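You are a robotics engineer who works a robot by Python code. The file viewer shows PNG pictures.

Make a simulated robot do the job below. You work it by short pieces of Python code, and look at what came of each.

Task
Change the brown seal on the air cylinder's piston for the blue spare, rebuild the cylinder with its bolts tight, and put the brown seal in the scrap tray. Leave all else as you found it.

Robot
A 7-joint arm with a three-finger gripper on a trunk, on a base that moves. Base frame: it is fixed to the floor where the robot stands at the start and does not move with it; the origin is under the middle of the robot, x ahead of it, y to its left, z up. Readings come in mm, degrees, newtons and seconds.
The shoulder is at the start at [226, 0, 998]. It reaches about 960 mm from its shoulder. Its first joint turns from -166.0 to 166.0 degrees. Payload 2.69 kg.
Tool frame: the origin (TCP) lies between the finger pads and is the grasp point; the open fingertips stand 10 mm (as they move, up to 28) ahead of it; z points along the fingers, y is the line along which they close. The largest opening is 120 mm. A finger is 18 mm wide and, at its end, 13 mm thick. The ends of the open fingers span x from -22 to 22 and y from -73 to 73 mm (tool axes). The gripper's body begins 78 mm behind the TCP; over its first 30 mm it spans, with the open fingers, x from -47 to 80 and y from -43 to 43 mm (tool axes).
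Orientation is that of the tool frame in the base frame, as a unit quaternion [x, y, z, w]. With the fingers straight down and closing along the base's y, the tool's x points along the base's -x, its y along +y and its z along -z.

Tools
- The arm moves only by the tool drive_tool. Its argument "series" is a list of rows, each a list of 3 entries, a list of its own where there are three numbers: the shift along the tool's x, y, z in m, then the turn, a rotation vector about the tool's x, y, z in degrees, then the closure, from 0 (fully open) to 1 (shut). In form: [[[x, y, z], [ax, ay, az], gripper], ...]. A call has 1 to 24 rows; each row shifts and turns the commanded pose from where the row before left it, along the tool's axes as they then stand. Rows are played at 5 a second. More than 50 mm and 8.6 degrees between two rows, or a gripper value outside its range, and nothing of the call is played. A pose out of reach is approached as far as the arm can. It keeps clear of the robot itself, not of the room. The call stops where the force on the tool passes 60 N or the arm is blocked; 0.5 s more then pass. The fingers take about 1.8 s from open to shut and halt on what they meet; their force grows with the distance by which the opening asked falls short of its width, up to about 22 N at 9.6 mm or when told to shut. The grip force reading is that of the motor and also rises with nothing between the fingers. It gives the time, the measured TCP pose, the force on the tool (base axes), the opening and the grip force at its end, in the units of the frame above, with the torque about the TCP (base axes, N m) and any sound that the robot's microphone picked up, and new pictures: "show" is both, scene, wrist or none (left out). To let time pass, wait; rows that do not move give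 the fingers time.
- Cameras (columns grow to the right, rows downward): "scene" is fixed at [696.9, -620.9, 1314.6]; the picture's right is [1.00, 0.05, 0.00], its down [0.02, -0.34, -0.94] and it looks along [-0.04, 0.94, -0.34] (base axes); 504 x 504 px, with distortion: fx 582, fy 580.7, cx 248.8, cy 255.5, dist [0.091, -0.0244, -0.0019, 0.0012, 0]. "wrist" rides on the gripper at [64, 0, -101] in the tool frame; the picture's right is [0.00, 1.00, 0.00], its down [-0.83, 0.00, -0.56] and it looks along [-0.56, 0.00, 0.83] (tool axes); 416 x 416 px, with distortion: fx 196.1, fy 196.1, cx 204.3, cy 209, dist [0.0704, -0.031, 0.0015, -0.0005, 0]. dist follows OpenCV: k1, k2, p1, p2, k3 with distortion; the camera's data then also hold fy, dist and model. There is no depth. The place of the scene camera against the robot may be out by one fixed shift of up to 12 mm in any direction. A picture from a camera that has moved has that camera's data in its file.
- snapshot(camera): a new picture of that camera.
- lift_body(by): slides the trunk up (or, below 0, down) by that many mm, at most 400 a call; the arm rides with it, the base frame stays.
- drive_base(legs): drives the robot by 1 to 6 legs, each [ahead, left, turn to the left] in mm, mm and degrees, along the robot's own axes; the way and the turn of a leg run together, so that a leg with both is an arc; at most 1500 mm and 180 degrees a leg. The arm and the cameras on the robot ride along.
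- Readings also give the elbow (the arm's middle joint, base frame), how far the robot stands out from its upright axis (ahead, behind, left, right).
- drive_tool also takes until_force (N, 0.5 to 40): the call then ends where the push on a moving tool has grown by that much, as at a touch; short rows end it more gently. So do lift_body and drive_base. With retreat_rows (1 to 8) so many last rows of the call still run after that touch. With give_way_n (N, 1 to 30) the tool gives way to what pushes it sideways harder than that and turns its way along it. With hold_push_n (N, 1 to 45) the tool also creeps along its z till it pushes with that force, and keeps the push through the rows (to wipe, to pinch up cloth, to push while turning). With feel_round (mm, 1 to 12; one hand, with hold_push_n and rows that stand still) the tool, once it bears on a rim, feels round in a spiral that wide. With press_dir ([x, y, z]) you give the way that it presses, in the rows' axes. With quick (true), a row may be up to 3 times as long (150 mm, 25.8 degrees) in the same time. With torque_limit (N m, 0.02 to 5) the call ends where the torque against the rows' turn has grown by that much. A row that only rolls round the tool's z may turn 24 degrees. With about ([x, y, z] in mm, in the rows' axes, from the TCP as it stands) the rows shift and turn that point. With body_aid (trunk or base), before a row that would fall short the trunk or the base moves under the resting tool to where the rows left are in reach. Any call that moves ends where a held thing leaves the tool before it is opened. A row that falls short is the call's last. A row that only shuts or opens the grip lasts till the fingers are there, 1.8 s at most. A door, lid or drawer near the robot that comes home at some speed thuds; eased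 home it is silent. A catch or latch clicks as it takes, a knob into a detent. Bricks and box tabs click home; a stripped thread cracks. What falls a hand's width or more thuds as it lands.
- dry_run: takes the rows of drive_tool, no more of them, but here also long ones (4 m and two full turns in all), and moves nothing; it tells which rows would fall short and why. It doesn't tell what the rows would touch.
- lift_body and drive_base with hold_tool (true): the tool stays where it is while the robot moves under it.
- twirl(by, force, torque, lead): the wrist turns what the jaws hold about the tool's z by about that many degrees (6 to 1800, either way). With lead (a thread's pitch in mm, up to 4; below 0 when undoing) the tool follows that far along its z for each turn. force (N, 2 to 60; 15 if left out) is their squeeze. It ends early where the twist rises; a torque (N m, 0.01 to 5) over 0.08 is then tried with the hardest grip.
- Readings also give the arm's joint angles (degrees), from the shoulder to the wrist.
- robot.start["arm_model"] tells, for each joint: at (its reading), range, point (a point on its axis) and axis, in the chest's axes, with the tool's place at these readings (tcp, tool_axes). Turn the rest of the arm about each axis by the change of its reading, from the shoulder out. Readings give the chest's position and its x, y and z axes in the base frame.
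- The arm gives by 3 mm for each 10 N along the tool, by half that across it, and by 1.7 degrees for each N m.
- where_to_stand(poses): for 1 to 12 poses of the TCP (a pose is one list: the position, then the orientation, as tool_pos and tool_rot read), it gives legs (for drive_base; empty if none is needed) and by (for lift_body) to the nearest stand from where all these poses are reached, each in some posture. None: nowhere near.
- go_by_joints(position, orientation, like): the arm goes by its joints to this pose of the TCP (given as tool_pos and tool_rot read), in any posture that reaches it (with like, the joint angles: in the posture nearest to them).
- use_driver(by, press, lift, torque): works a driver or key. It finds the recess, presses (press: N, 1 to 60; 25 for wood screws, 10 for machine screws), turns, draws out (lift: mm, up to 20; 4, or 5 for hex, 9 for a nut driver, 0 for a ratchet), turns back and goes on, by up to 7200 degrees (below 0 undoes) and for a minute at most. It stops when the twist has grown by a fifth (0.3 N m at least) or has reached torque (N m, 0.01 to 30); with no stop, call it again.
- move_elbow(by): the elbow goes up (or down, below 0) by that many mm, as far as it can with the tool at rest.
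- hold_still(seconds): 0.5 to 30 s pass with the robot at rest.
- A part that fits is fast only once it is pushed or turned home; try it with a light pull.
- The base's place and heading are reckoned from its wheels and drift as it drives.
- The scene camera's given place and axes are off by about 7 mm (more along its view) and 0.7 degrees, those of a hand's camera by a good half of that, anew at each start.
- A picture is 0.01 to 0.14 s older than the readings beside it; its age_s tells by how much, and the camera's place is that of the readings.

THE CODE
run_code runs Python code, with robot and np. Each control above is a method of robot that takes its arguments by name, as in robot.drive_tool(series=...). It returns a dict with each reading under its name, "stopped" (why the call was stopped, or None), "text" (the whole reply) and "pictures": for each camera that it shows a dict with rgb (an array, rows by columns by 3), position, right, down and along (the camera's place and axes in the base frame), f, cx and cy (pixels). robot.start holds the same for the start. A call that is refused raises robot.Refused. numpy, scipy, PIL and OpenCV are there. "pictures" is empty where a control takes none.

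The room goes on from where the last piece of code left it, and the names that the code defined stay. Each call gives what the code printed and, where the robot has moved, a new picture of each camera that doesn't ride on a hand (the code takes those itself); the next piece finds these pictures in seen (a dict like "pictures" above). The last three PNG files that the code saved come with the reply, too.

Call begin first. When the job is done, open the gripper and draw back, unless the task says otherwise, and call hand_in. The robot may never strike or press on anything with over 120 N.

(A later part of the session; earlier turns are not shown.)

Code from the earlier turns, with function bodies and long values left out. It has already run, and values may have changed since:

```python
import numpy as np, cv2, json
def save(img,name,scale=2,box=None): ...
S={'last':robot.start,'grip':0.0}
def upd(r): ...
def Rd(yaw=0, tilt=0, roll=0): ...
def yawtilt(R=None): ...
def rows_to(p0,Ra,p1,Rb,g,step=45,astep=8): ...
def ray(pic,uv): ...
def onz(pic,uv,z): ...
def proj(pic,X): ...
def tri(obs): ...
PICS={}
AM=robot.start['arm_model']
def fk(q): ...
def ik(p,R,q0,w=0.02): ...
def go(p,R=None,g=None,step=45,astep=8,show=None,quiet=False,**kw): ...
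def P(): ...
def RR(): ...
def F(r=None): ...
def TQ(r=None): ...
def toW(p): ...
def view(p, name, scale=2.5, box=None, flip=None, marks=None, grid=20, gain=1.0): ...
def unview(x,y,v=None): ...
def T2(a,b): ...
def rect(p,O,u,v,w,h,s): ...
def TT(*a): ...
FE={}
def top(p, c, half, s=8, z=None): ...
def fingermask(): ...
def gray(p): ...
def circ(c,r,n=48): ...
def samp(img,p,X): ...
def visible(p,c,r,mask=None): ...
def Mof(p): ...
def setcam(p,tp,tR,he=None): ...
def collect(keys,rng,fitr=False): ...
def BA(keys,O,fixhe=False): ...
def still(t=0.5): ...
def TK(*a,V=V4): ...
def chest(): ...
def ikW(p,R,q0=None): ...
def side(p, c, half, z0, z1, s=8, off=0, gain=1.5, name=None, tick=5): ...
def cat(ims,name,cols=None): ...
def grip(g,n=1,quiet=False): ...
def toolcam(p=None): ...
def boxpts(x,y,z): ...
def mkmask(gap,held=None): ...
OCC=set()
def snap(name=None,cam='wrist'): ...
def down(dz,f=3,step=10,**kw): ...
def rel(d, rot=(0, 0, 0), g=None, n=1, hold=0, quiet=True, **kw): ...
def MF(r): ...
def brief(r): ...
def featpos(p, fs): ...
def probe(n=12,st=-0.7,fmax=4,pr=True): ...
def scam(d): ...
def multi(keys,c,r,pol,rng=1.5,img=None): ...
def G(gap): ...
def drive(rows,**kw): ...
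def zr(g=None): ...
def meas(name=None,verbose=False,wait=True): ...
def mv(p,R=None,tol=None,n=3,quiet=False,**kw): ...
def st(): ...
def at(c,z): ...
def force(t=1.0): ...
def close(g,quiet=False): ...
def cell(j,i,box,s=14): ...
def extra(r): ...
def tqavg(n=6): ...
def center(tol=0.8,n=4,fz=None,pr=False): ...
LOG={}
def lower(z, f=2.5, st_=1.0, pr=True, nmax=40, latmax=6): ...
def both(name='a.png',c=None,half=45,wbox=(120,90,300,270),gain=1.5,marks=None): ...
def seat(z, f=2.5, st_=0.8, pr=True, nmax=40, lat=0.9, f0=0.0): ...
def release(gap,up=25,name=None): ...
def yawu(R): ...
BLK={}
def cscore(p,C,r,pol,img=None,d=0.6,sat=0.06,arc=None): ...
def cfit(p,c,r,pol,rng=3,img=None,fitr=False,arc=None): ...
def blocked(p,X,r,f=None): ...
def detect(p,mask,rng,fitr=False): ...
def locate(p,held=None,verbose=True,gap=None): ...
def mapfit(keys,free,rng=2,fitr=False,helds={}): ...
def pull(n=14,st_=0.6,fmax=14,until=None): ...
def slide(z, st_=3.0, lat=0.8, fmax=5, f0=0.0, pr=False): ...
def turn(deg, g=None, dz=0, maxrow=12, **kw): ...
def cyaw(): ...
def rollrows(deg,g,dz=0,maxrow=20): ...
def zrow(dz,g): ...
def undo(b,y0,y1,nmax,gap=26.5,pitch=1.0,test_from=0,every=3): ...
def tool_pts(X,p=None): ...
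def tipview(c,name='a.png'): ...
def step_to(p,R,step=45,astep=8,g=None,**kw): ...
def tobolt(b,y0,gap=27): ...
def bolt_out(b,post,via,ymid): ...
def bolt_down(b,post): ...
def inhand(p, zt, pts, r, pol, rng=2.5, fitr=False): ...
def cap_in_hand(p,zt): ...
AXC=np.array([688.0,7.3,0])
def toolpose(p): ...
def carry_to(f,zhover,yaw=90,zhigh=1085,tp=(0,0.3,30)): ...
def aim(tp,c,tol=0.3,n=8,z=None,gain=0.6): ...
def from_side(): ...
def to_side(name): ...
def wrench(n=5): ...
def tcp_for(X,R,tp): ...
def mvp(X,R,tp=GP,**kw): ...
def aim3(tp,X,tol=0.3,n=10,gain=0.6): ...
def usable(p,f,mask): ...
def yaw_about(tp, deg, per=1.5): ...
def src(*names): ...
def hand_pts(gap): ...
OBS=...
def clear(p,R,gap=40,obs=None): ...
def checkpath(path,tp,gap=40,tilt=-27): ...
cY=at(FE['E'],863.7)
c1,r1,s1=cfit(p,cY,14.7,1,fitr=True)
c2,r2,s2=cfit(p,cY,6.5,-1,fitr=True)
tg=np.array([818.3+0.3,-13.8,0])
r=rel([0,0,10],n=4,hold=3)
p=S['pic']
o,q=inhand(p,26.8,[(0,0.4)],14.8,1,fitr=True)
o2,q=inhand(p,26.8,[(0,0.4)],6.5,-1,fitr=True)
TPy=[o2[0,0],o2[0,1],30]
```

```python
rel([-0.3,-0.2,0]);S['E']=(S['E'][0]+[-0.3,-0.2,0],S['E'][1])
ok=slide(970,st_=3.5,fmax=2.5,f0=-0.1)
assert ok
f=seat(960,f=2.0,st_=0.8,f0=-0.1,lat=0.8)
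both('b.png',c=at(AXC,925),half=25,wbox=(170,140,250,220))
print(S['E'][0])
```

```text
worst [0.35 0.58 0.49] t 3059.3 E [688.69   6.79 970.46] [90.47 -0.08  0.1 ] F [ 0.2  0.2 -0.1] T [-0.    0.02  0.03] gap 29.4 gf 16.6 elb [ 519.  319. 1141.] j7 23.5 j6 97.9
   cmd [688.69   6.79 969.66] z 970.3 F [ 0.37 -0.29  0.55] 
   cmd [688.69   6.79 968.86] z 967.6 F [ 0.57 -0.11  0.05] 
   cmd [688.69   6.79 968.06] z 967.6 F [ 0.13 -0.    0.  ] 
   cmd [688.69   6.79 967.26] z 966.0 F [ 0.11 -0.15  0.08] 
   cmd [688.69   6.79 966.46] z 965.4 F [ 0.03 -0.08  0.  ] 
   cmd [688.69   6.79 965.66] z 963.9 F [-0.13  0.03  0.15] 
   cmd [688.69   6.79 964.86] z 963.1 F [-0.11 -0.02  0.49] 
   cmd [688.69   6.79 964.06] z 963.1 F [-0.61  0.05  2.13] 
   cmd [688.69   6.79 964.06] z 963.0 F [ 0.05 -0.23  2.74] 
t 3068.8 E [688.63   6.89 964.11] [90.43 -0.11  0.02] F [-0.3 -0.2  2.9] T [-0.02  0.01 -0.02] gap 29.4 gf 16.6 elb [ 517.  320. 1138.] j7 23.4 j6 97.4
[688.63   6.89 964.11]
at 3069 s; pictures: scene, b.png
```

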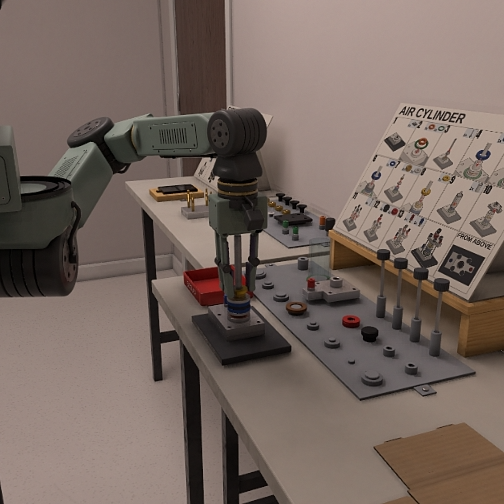

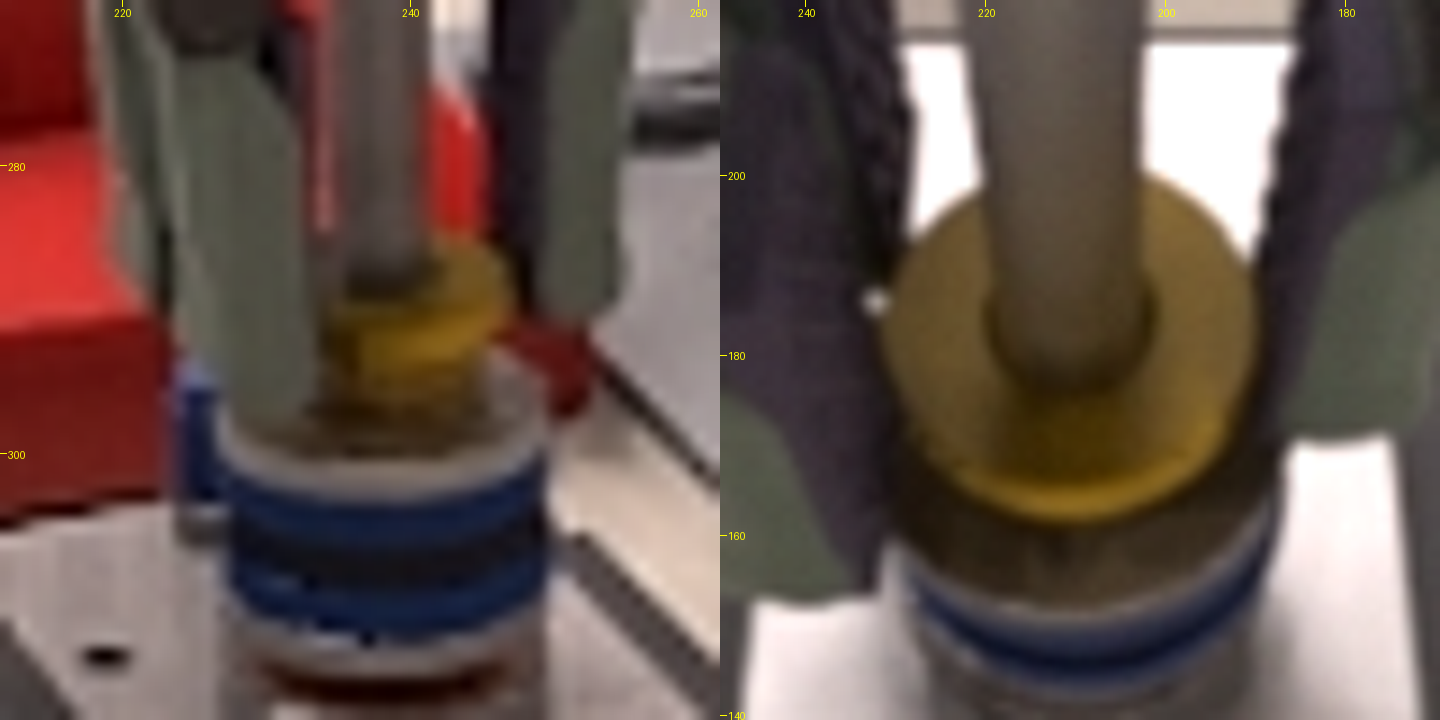

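```python
print(release(42,20,'yel')[0])
BLK['yelS']=(at(AXC,0),15,930,938)
print(list(PICS.keys()))
to_side('n1')
p=PICS['n1']
side(p,at(AXC,0),32,875,955,s=10,off=0,gain=1.5,name='a.png')
```

```text
[688.61   6.78 964.23]
['w0', 's1', 's2', 'b00', 'b01', 'b02', 'b03', 'b04', 'b14', 'b13', 'b12', 'b11', 'b10', 'b20', 'b21', 'b22', 'b23', 'b24', 'm1', 'm2', 'm3', 'c0', 'c1', 'c2', 'c3', 'c4', 'c5', 'c6', 'c7', 'k0', 'k1', 'k2', 'v1', 'v2', 'g0.3', 'g0.5', 'g0.6', 'g0.7', 'g0.8', 'g0.9', 'g1.0', 't1', 'd0', 'd1', 'd2', 'd3', 'd4', 'd5', 't2', 't2s', 't3', 't3s', 'h1', 'knob_grasp', 'e0', 'e1', 'e2', 'f0', 'f1', 'f2', 'f3', 'collar_grasp', 'i0', 'i1', 'bNL_grasp', 'j0', 'j1', 'j2', 'cap_grasp', 'n0', 'n1', 'n2', 'n3', 'n4', 'n5', 'tube_grasp', 'u0', 'u1', 'yel_grasp', 'nut_grasp', 'u2', 'u3', 'nut_grasp2', 'plate_grasp', 'w1', 'w2', 'w3', 'w4']
loc [687.28 -33.44 917.11] [89.81  0.14 37.56] corr [ 0.89 -0.46  0.55] [('E', 0.04), ('hbNR', 0.23), ('hbFR', 0.31)]
at 3090 s; pictures: scene, a.png
```

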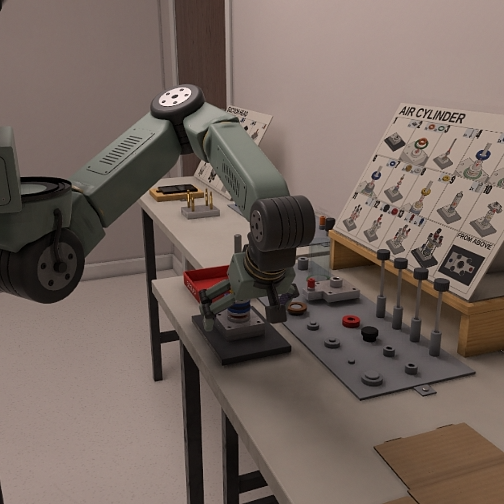

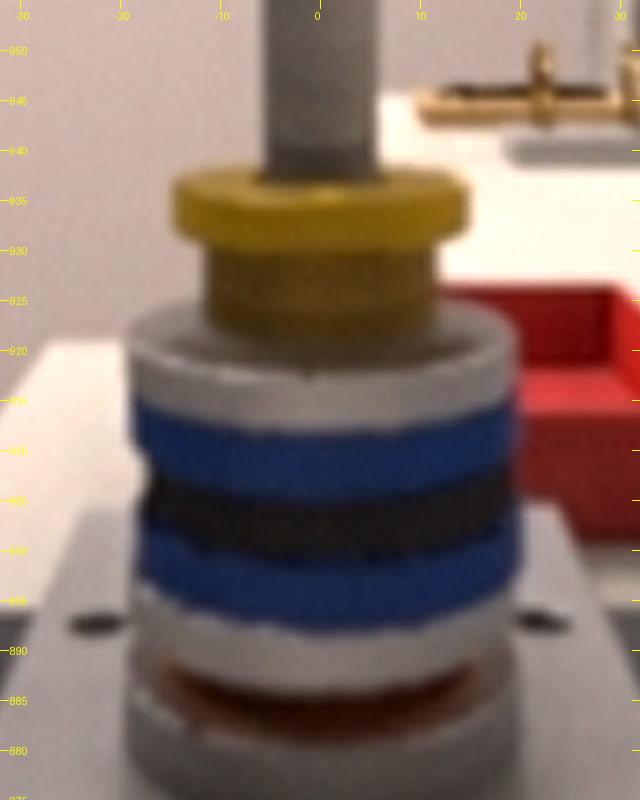

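```python
ims=[]
for k in ('u0','u1','n1'):
    print(k,np.round(PICS[k]['ep'],1),np.round(yawtilt(PICS[k]['eR']),1))
    ims.append(side(PICS[k],at(AXC,0),28,870,950,s=10,gain=1.5))
cat(ims,'a.png')
```

```text
u0 [687.7 -52.3 947.7] [90.  -0.  29.9]
u1 [686.9 -46.3 921.9] [90.  -0.1 36.2]
n1 [687.3 -33.4 917.1] [89.8  0.1 37.6]
at 3090 s; pictures: a.png
```

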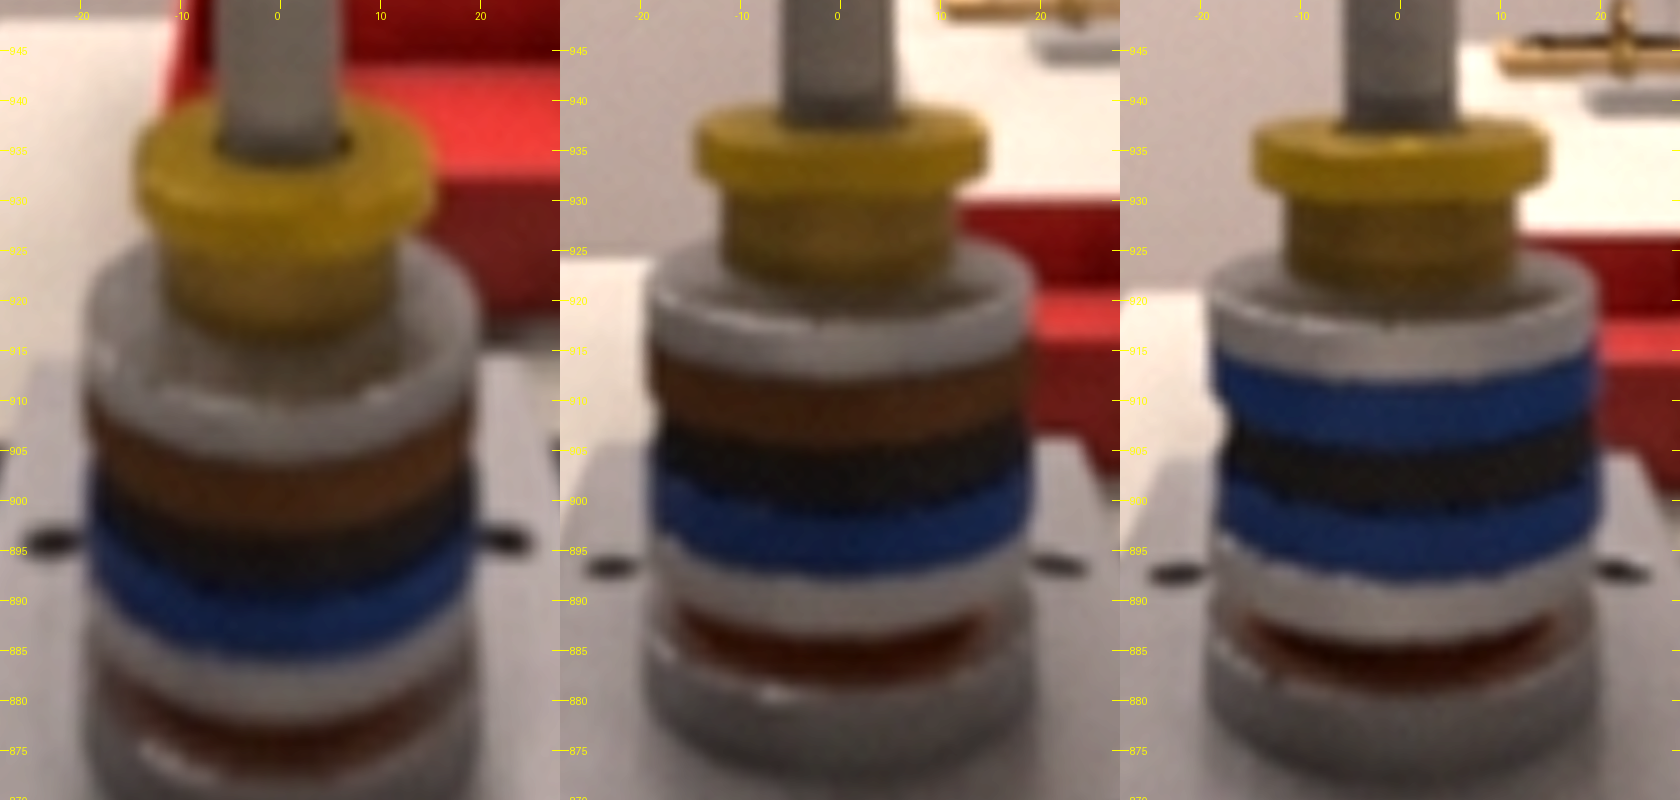

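```python
from_side()
print({k:(np.round(v,2) if isinstance(v,np.ndarray) else np.round(yawtilt(v),1)) for k,v in LOG['tube'].items()})
cT=np.array([928.6,183.6,0])
for y in (60,75,90,120): print(y,clear(at(cT,942),Rd(y),62,{k:v for k,v in OBS.items() if k!='tube'}),np.round(ikW(at(cT,942),Rd(y))[0]))
mv([800,-40,1075],Rd(90),g=G(64),quiet=True)
mv([880,150,1020],Rd(60),quiet=True)
mv(at(cT,1000),Rd(60),tol=0.5,quiet=True);meas('x0',verbose=True)
p=S['pic']
both('a.png',c=at(cT,905),half=45,wbox=(140,90,280,230),marks=[circ(at(cT,938),24),circ(at(cT,854),24)])
```

```text
{'pick': array([687.54,   8.  , 974.55]), 'put': array([929.33, 183.1 , 942.42]), 'putR': array([60. , -0.4,  0.2])}
Traceback (most recent call last):
  File "code19", line 7, in ikW
    q,e=ik(M.T@(np.array(p)-c),M.T@R.as_matrix(),q0)
        ~~^^^^^^^^^^^^^^^^^^^^^^^^^^^^^^^^^^^^^^^^^^
  File "code3", line 17, in ik
    r=least_squares(f,np.clip(q0,RG[:,0]+2.1,RG[:,1]-2.1),bounds=(RG[:,0]+2,RG[:,1]-2))
  File "code3", line 15, in f
    a,b,_=fk(q)
          ~~^^^
  File "code3", line 8, in fk
    pts.append(R@PT[i]+t)
               ~^~~~~~
ValueError: setting an array element with a sequence. The requested array has an inhomogeneous shape after 1 dimensions. The detected shape was (2,) + inhomogeneous part.
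at 3094 s; pictures: scene
```

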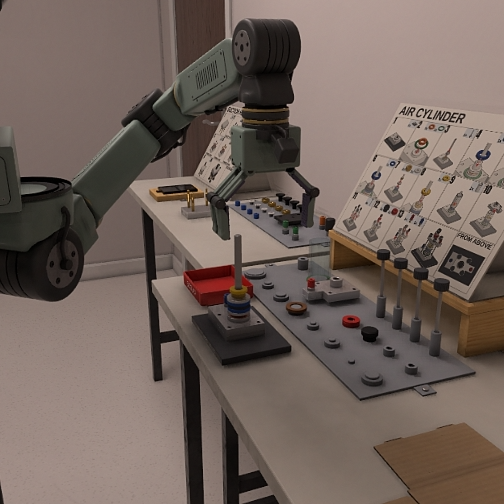

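```python
PT=np.array(AM['point'],float)
print(np.round(ikW(*S['E'])[0],1),S['last']['joint angles'])
cT=np.array([928.6,183.6,0])
for y in (60,75,90,120): print(y,clear(at(cT,942),Rd(y),62,{k:v for k,v in OBS.items() if k!='tube'}),np.round(ikW(at(cT,942),Rd(y))[0]))
mv([800,-40,1075],Rd(90),g=G(64),quiet=True)
mv([880,150,1020],Rd(60),quiet=True)
mv(at(cT,1000),Rd(60),tol=0.5,quiet=True);meas('x0',verbose=True)
p=S['pic']
both('a.png',c=at(cT,905),half=45,wbox=(140,90,280,230),marks=[circ(at(cT,938),24),circ(at(cT,854),24)])
```

```text
[-48.6 112.6  55.7 116.7  53.  107.1   9.7] [-48.7, 112.6, 55.5, 116.7, 53.0, 107.2, 9.7]
60 ('cap', 35.1) [-58.  99.  80.  79.  82. 102.  98.]
75 ('cap', 39.0) [-58. 100.  80.  79.  82. 101.  83.]
90 ('cap', 40.5) [-58. 100.  81.  79.  82. 101.  68.]
120 ('cap', 33.2) [-58. 101.  82.  79.  81. 100.  38.]
loc [929.21 183.79 999.18] [59.85 -0.05 -0.02] corr [-0.18 -0.48 -0.44] [('A', 0.34), ('B', 0.18), ('I', 0.26)]
at 3103 s; pictures: scene, a.png
```

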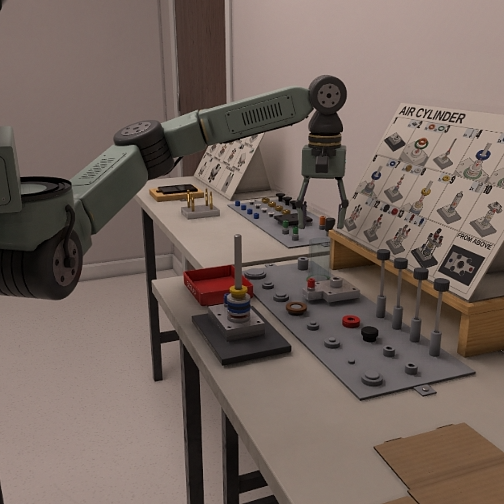

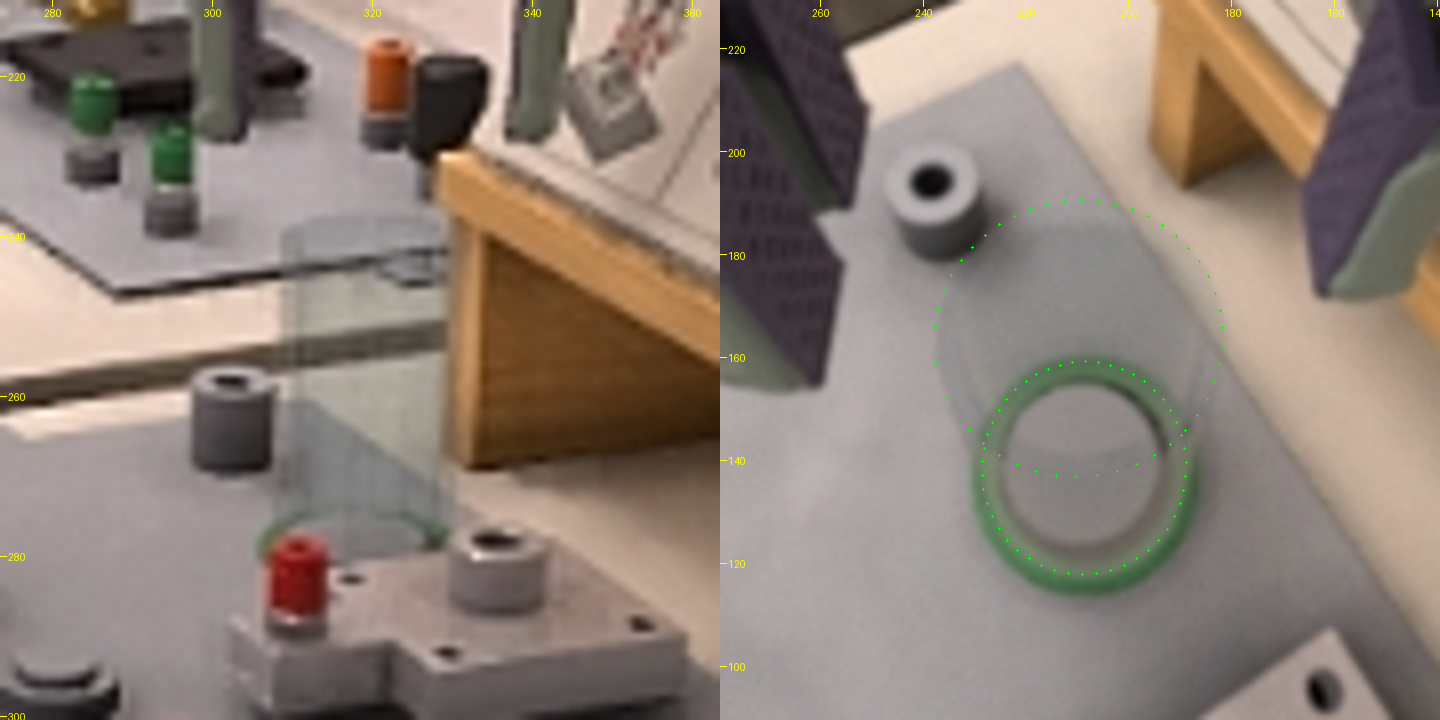

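```python
tg=np.array([928.7,183.4,0])
mv(at(tg,975),Rd(60),g=G(60),step=8,until_force=2,quiet=True)
mv(at(tg,942.5),Rd(60),step=6,until_force=2,tol=0.4)
r=close(G(45));print(center(tol=0.6,n=3));r=close(1.0)
S['held']=(25,0,95);print(center(tol=0.6,n=3));meas();st()
for i in range(4):
    r=rel([0,0,1.5],hold=3);print(MF(r),r['finger_gap'],extra(r))
r=rel([0,0,6],n=3,hold=3);print(MF(r),r['finger_gap'],extra(r))
meas();st()
both('a.png',c=at(cT,880),half=30,wbox=(160,110,260,210))
```

```text
t 3109.8 E [928.08 182.73 943.67] [59.88  0.02  0.01] F [ 0.  -0.1 -0.1] T [ 0.03 -0.01  0.01] gap 60.1 gf 0.0 elb [ 585.  286. 1108.] j7 97.8 j6 100.3
t 3111.5 P [928.1 183.  944.3] ypr [59.9  0.   0. ] F [ 0.1 -0.3  0.4] T [-0.04 -0.05  0.  ] gap 47.5 gf 4.3 elb [ 585.  286. 1108.] j [-58, 101, 81, 79, 81, 100, 98]  
[ 0.42 -0.27  0.22]
t 3114.1 P [928.1 183.1 944.3] ypr [59.9  0.1  0. ] F [0.2 0.2 0.2] T [-0.02 -0.04 -0.02] gap 47.5 gf 21.1 elb [ 585.  286. 1108.] j [-58, 101, 81, 79, 81, 100, 98]  
[0.52 0.02 0.04]
t 3115.5 E [928.13 182.74 943.84] [59.88  0.1   0.01] F [ 0.4  0.2 -0.2] T [ 0.01 -0.    0.02] gap 47.5 gf 20.9 elb [ 585.  286. 1108.] j7 97.8 j6 100.2
[ 0.35 -0.23 -0.45] 47.5 []
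[ 0.19  0.24 -0.87] 47.5 []
[-0.19 -0.04 -0.59] 47.5 []
[ 0.15  0.18 -0.8 ] 47.5 []
[-0.08 -0.34 -0.48] 47.5 []
t 3120.9 E [928.73 183.44 954.43] [59.88  0.05 -0.01] F [ 0.1 -0.1 -0.5] T [0.01 0.01 0.01] gap 47.5 gf 20.5 elb [ 588.  286. 1112.] j7 98.3 j6 101.1
at 3121 s; pictures: scene, a.png
```

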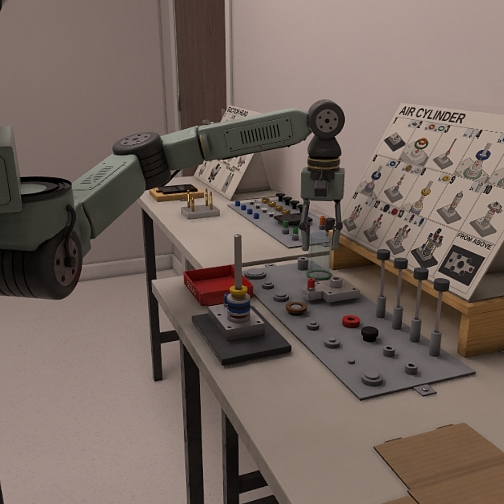

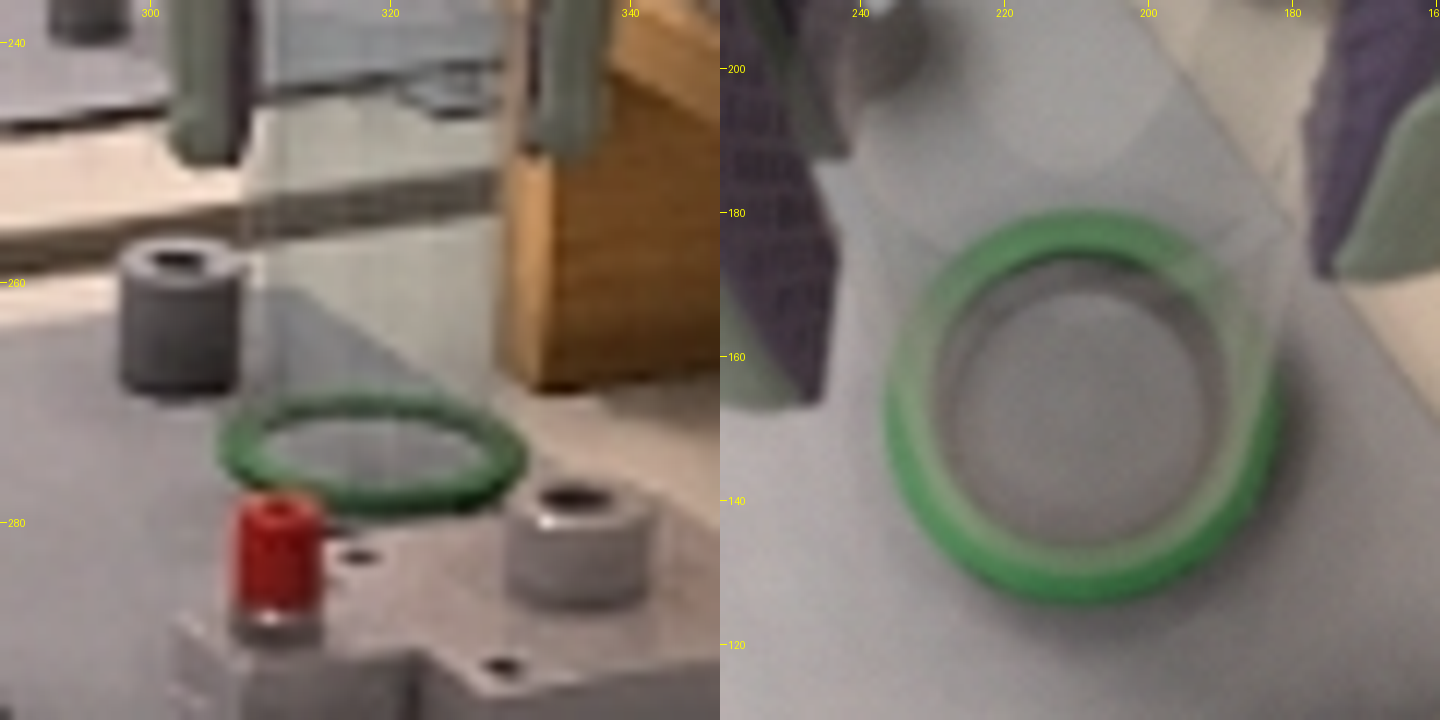

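```python
OCC.discard('J');BLK.pop('tube',None);OBS.pop('tube',None)
mv([925,184,985],step=6,quiet=True)
mv([830,184,995],Rd(90),step=10,astep=4,quiet=True)
p=S['pic']
for zt,r_,pol in ((91.8,26.3,-1),(91.8,20.5,1)):
    o,q=inhand(p,zt,[(0,0.4)],r_,pol,fitr=True);print(o)
mv([812,100,995],step=12,quiet=True)
mv([780,7,995],step=12,quiet=True)
mv([775,7,1138],step=12,quiet=True)
mv(at(AXC,1138),Rd(90),step=10,tol=0.5,quiet=True);meas(verbose=True);st()
p=S['pic']
both('a.png',c=at(AXC,1050),half=35,wbox=(160,100,260,200),marks=[circ(tool_pts([0,0.4,91.8]),26.3),circ(tool_pts([0,0.4,91.8]),20.5)])
```

```text
[[-0.55  0.4  27.25  0.38]]
[[-0.4   0.45 20.05  0.37]]
loc [ 688.47    6.82 1138.18] [90.47 -0.28  0.08] corr [0. 0. 0.] []
t 3141.3 E [ 688.47    6.82 1138.18] [90.47 -0.28  0.08] F [-0.  -0.1 -0.5] T [ 0.01 -0.01  0.04] gap 47.5 gf 20.0 elb [ 500.  278. 1232.] j7 29.8 j6 109.8
at 3141 s; pictures: scene, a.png
```

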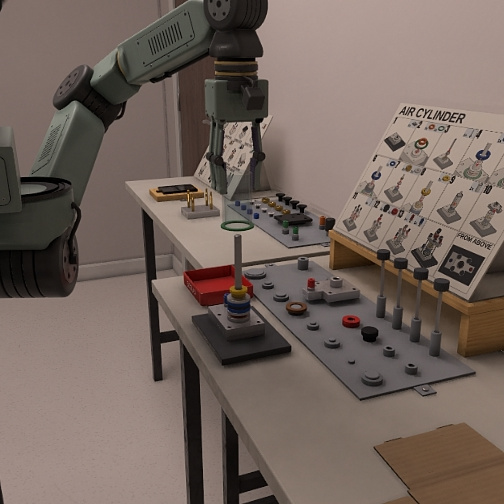

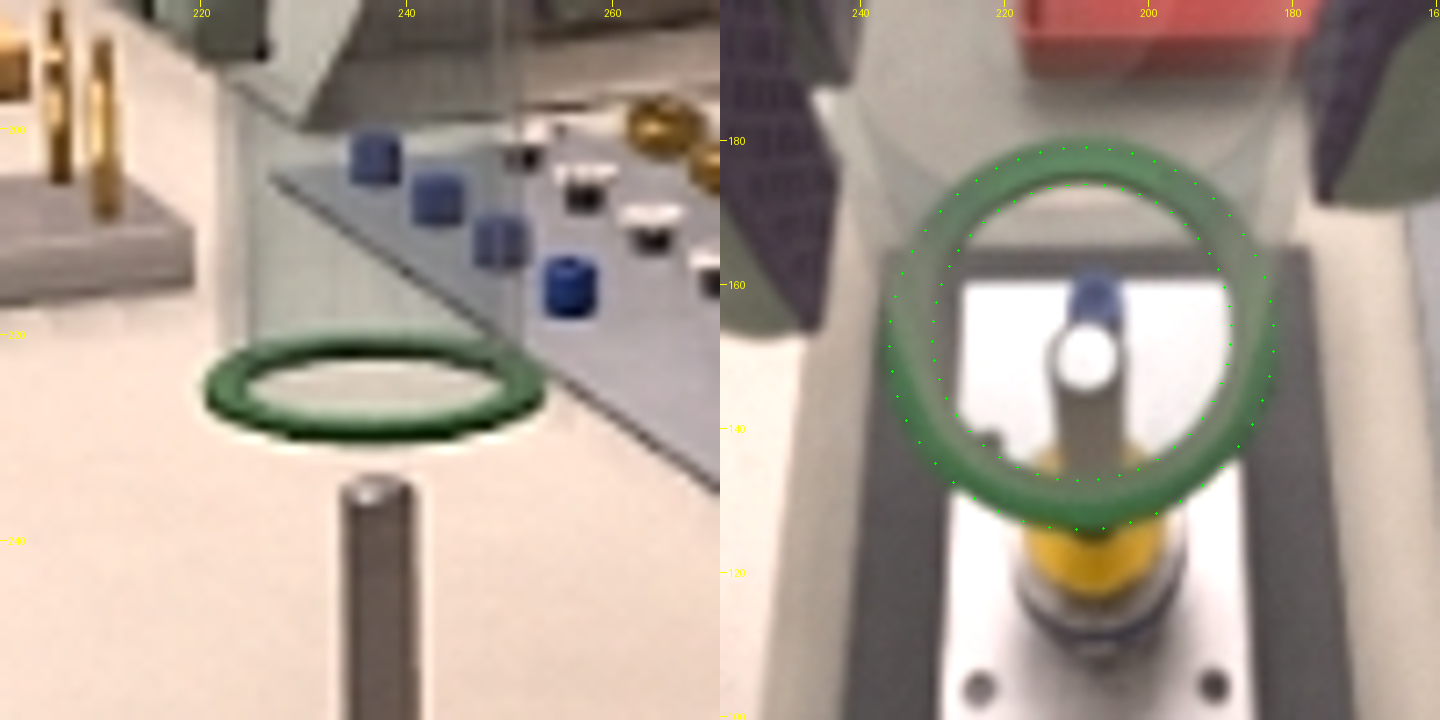

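```python
S['held']=(27.5,88,96);TPt=[-0.45,0.42,92]
mv(at(AXC,1080),Rd(90),step=8,until_force=2,quiet=True);meas(verbose=True)
mv(at(AXC,1040),Rd(90),step=6,until_force=2,tol=0.5,quiet=True);meas(verbose=True)
aim(TPt,[688.3,7.2],z=1022,n=8);meas(verbose=True);st()
both('a.png',c=at(AXC,925),half=25,wbox=(170,110,250,190),marks=[circ(at(AXC,922.8),19.1),circ(tool_pts(TPt),20.1)])
```

```text
loc [ 687.7     7.85 1078.14] [89.64 -0.01 -0.05] corr [ 0.11 -0.43  0.07] [('E', 0.11), ('F', 0.25), ('hbNR', 0.2), ('hbFR', 0.14)]
loc [ 687.93    7.13 1040.42] [89.75  0.3   0.02] corr [-0.53 -0.42 -0.33] [('E', 0.01), ('F', 0.09), ('hbNR', 0.08), ('hbFR', 0.19)]
aim err [-0.07 -0.29] z 930.1 it 7 nf 4 [89.8   0.31  0.06]
loc [ 688.15    6.36 1022.06] [89.79  0.31  0.06] corr [-0.18  0.15  0.3 ] [('E', 0.07), ('F', 0.14), ('hbNR', 0.12), ('hbFR', 0.11)]
t 3159.6 E [ 688.15    6.36 1022.06] [89.79  0.31  0.06] F [-0.1 -0.2 -0.6] T [ 0.03  0.02 -0.01] gap 47.5 gf 20.2 elb [ 503.  309. 1177.] j7 26.7 j6 99.6
at 3160 s; pictures: scene, a.png
```

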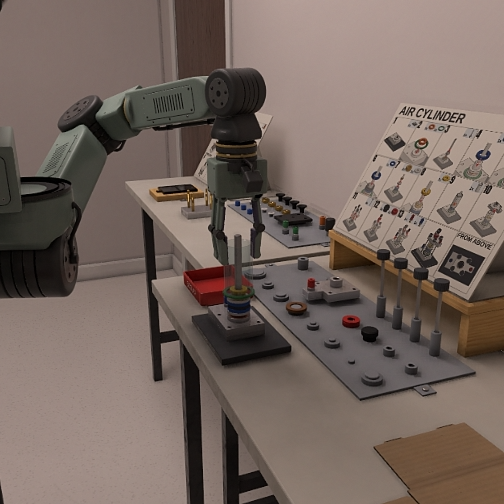

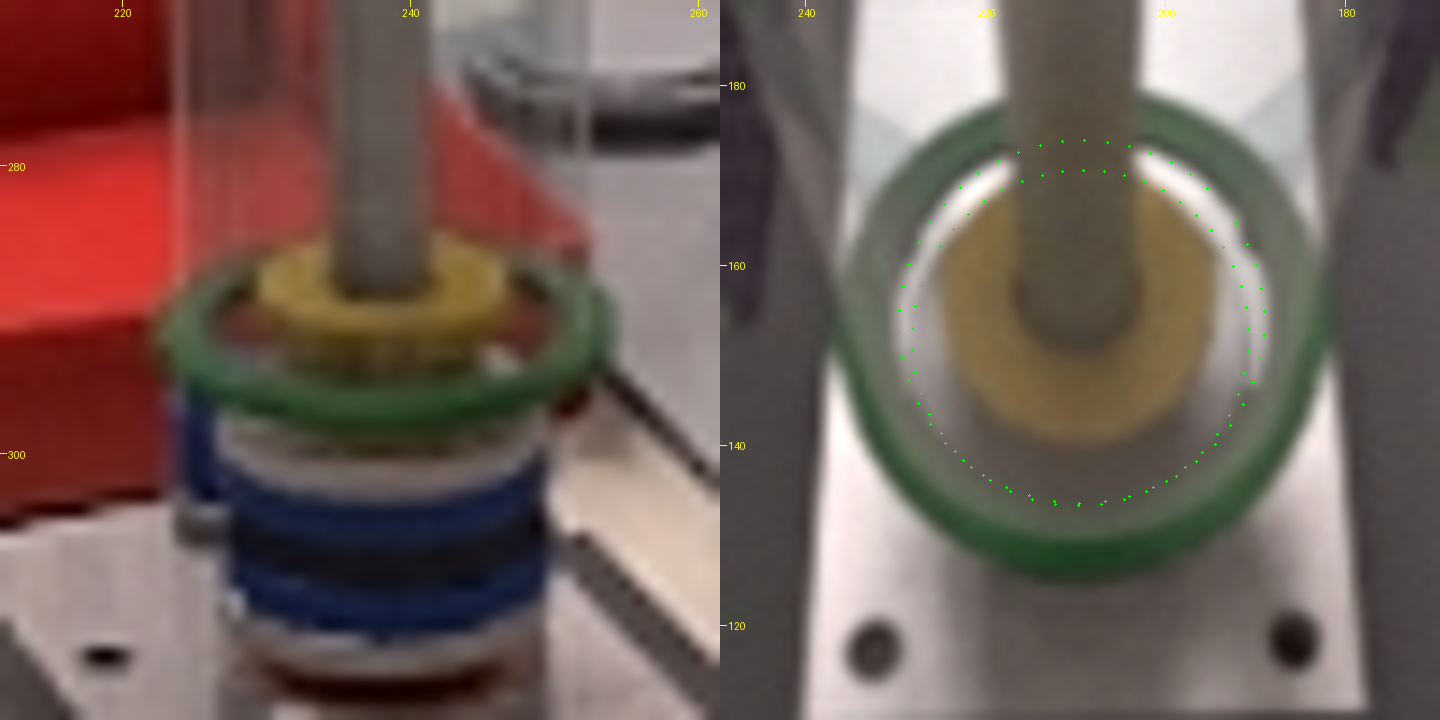

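```python
f=seat(1002,f=2.0,st_=1.0,f0=-0.55,lat=0.7)
both('a.png',c=at(AXC,915),half=25,wbox=(170,110,250,190))
```

```text
cmd [ 688.15    6.36 1021.06] z 1021.9 F [-0.11 -0.06 -0.63] 
   cmd [ 688.15    6.36 1020.06] z 1019.5 F [-0.39  0.22 -0.37] 
   cmd [ 688.15    6.36 1019.06] z 1017.4 F [ 0.3   0.25 -0.27] 
   cmd [ 688.15    6.36 1018.06] z 1017.2 F [ 0.15  0.21 -0.43] 
   cmd [ 688.15    6.36 1017.06] z 1016.9 F [ 0.28 -0.04 -0.41] 
   cmd [ 688.15    6.36 1016.06] z 1015.7 F [ 0.34  0.05 -0.56] 
   cmd [ 688.15    6.36 1015.06] z 1013.9 F [-0.31  0.16 -0.38] 
   cmd [ 688.15    6.36 1014.06] z 1013.9 F [ 0.44  0.2  -0.81] 
   cmd [ 688.15    6.36 1013.06] z 1012.5 F [-0.2   0.32 -0.37] 
   cmd [ 688.15    6.36 1012.06] z 1012.3 F [-0.05  0.09 -0.56] 
   cmd [ 688.15    6.36 1011.06] z 1010.0 F [ 0.38  0.09 -0.35] 
   cmd [ 688.15    6.36 1010.06] z 1009.0 F [-0.45 -0.4  -0.67] 
   cmd [ 688.15    6.36 1009.06] z 1008.6 F [-0.22  0.13 -0.28] 
   cmd [ 688.15    6.36 1008.06] z 1008.7 F [-0.48  0.2  -0.33] 
   cmd [ 688.15    6.36 1007.06] z 1006.2 F [ 0.1  -0.04 -0.11] 
   cmd [ 688.15    6.36 1006.06] z 1005.0 F [ 0.19 -0.03 -0.57] 
   cmd [ 688.15    6.36 1005.06] z 1005.0 F [-0.11  0.02 -0.81] 
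   cmd [ 688.15    6.36 1004.06] z 1003.2 F [ 0.02 -0.18 -0.72] 
   cmd [ 688.15    6.36 1003.06] z 1001.6 F [ 0.29 -0.03 -0.68] 
   cmd [ 688.15    6.36 1002.06] z 1001.6 F [ 0.12 -0.12 -0.39] 
   cmd [ 688.15    6.36 1002.  ] z 1001.3 F [-0.04 -0.14 -0.39] 
t 3179.9 E [ 688.09    6.53 1001.79] [90.16  0.01  0.12] F [ 0.2  0.1 -0.5] T [-0.    0.02  0.04] gap 47.5 gf 20.6 elb [ 507.  312. 1170.] j7 25.9 j6 98.0
at 3180 s; pictures: scene, a.png
```

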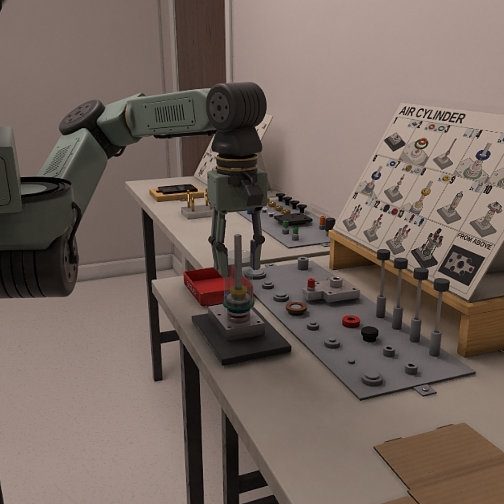

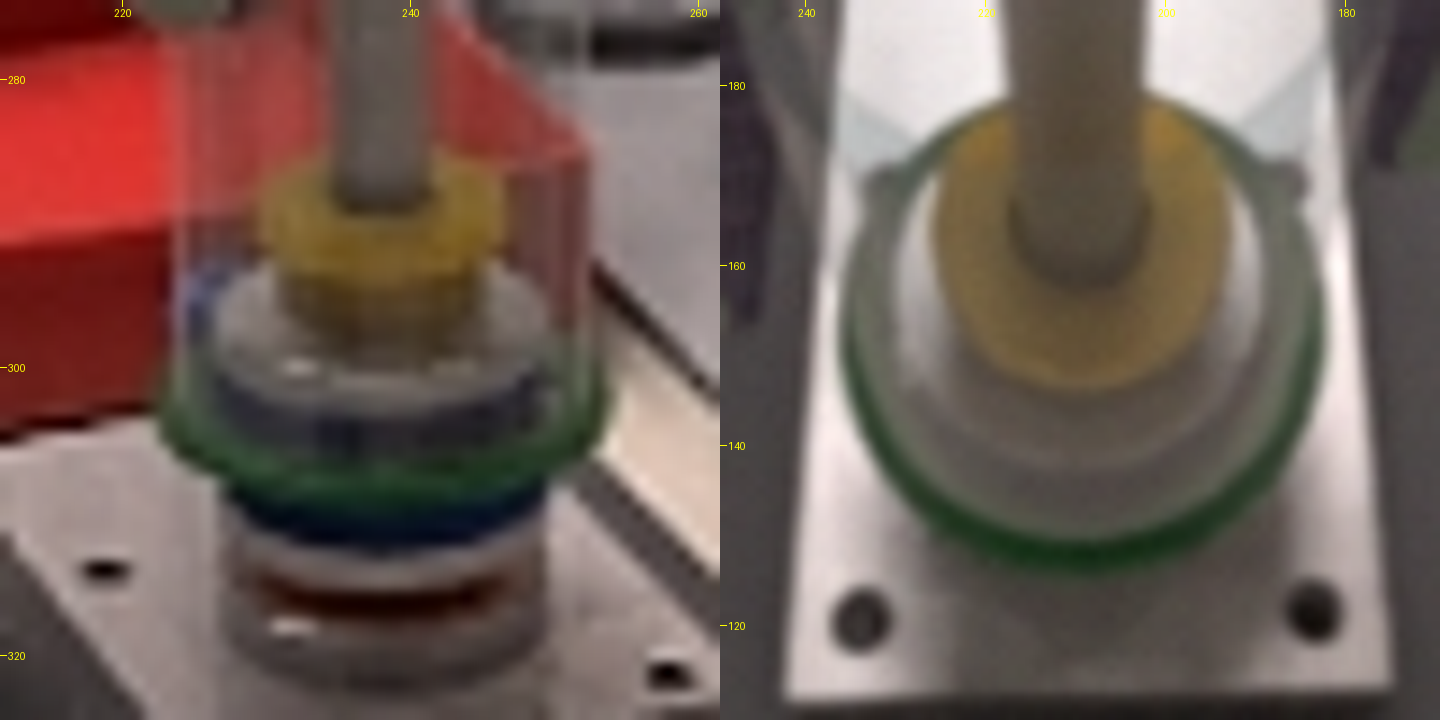

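```python
f=seat(972,f=2.5,st_=1.0,f0=-0.55,lat=0.7,nmax=45)
both('a.png',c=at(AXC,905),half=25,wbox=(170,110,250,190))
```

```text
cmd [ 688.09    6.53 1000.79] z 1000.7 F [ 0.29 -0.16 -0.78] 
   cmd [688.09   6.53 999.79] z 998.6 F [ 0.11  0.26 -0.74] 
   cmd [688.09   6.53 998.79] z 998.7 F [-0.07  0.26 -0.82] 
   cmd [688.09   6.53 997.79] z 998.0 F [ 0.4   0.44 -0.13] 
   cmd [688.09   6.53 996.79] z 997.8 F [0.16 0.26 1.18] 
   cmd [688.09   6.53 995.79] z 997.5 F [ 0.2  -0.4   1.62] 
   cmd [688.09   6.53 994.79] z 995.3 F [ 0.2   0.25 -0.6 ] 
   cmd [688.09   6.53 993.79] z 993.6 F [ 0.7  -0.14 -0.38] 
   cmd [688.24   6.5  992.79] z 993.6 F [-0.36 -0.3  -0.57] 
   cmd [688.24   6.5  991.79] z 991.6 F [-0.02  0.13 -0.9 ] 
   cmd [688.24   6.5  990.79] z 991.0 F [ 0.31 -0.29 -0.9 ] 
   cmd [688.24   6.5  989.79] z 989.8 F [-0.36 -0.39 -0.39] 
   cmd [688.24   6.5  988.79] z 989.8 F [ 0.08 -0.34 -0.47] 
   cmd [688.24   6.5  987.79] z 987.2 F [-0.   -0.26 -0.49] 
   cmd [688.24   6.5  986.79] z 987.2 F [ 0.25  0.07 -0.64] 
   cmd [688.24   6.5  985.79] z 986.2 F [-0.41 -0.39 -0.72] 
   cmd [688.24   6.5  984.79] z 985.6 F [ 0.07  0.39 -0.95] 
   cmd [688.24   6.5  983.79] z 983.0 F [-0.17 -0.09 -0.62] 
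   cmd [688.24   6.5  982.79] z 981.4 F [ 0.08 -0.12 -0.81] 
   cmd [688.24   6.5  981.79] z 983.1 F [ 0.24 -0.46 -0.86] 
   cmd [688.24   6.5  980.79] z 979.9 F [-0.11  0.04 -0.39] 
   cmd [688.24   6.5  979.79] z 979.9 F [ 0.12  0.06 -0.88] 
   cmd [688.24   6.5  978.79] z 978.2 F [ 0.07 -0.18 -0.37] 
   cmd [688.24   6.5  977.79] z 978.4 F [ 0.54  0.92 -0.33] 
   cmd [688.33   6.66 976.79] z 976.5 F [ 0.12  0.66 -0.31] 
   cmd [688.33   6.66 975.79] z 974.7 F [-0.07  0.16 -0.31] 
   cmd [688.33   6.66 974.79] z 974.7 F [-0.1   0.24 -0.61] 
   cmd [688.33   6.66 973.79] z 975.2 F [0.02 0.53 0.63] 
   cmd [688.33   6.66 972.79] z 975.1 F [0.3  0.72 2.73] 
   cmd [688.39   6.79 972.79] z 975.1 F [0.29 0.61 2.66] 
   cmd [688.39   6.79 972.79] z 975.1 F [-0.24  0.3   2.57] 
t 3209.2 E [688.3    6.11 974.62] [90.09  0.04  0.06] F [0.2 0.8 3.1] T [-0.01 -0.02  0.  ] gap 47.5 gf 20.0 elb [ 506.  316. 1162.] j7 25.4 j6 95.2
at 3209 s; pictures: scene, a.png
```

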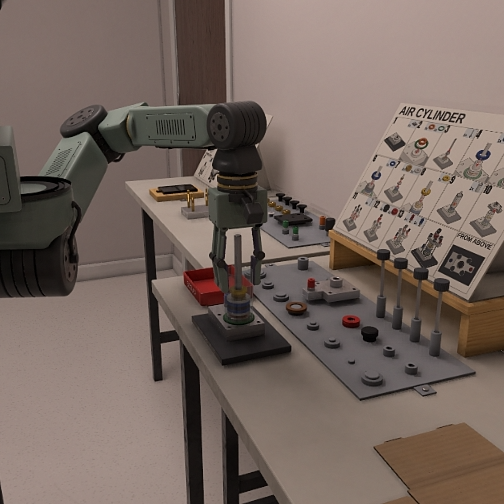

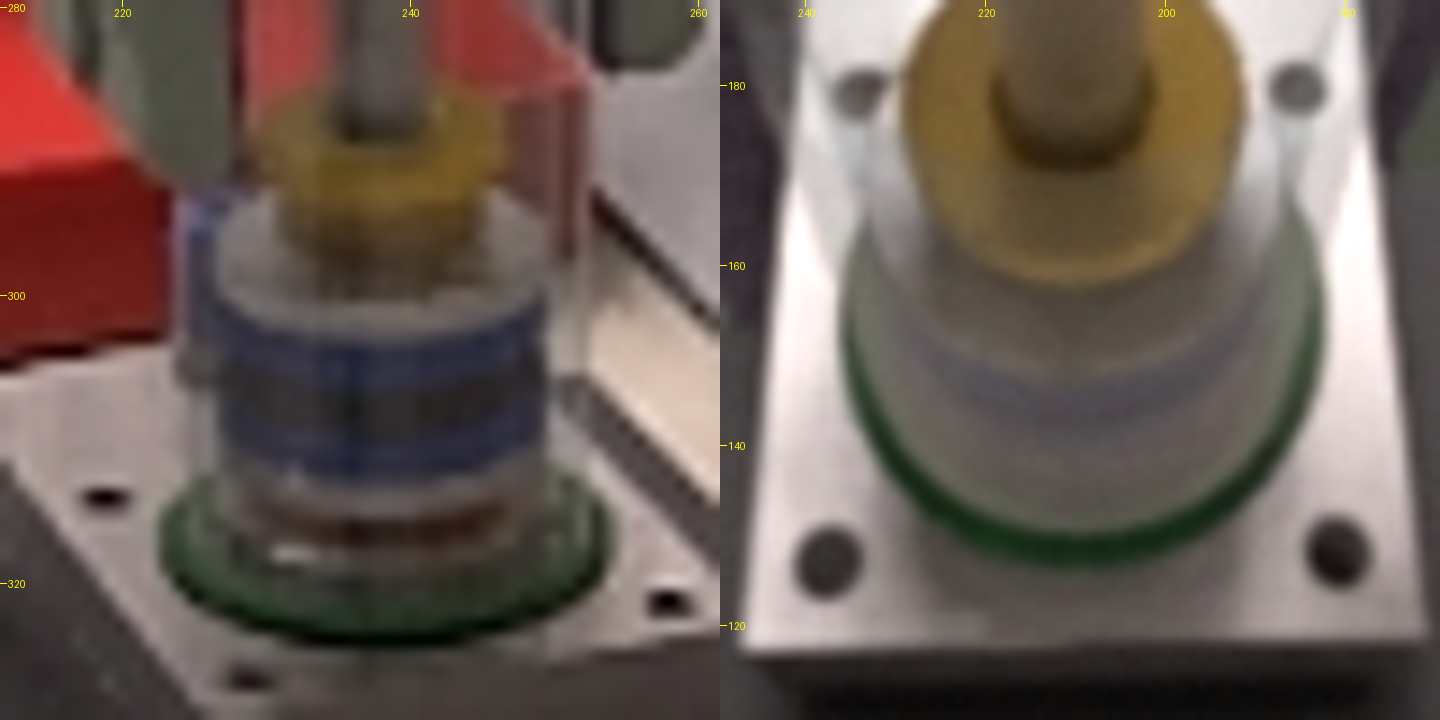

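```python
print(release(62,20,'tube')[0])
mv(at(AXC,1080),Rd(90),step=15,until_force=3,quiet=True)
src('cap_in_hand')
print({k:(np.round(v,2) if isinstance(v,np.ndarray) else np.round(yawtilt(v),1)) for k,v in LOG['cap'].items()})
mv([800,40,1060],Rd(60),g=G(84),quiet=True)
mv([919.5,93.5,980],Rd(0),step=25,tol=0.6,quiet=True);meas('x1',verbose=True)
both('a.png',c=at(FE['K'],880),half=45,wbox=(130,60,290,220))
```

```text
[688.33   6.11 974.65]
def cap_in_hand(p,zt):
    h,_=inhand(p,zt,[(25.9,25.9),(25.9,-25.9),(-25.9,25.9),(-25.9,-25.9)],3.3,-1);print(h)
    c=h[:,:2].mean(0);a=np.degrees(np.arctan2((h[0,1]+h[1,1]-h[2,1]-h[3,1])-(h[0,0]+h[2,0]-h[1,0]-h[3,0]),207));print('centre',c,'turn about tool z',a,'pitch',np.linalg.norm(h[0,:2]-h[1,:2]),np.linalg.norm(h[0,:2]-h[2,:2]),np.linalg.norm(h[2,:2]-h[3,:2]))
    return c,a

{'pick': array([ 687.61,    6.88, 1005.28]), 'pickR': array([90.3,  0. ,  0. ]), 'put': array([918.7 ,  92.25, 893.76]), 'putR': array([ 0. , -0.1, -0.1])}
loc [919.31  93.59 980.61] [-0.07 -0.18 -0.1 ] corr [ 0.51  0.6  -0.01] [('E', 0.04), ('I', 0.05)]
at 3226 s; pictures: scene, a.png
```

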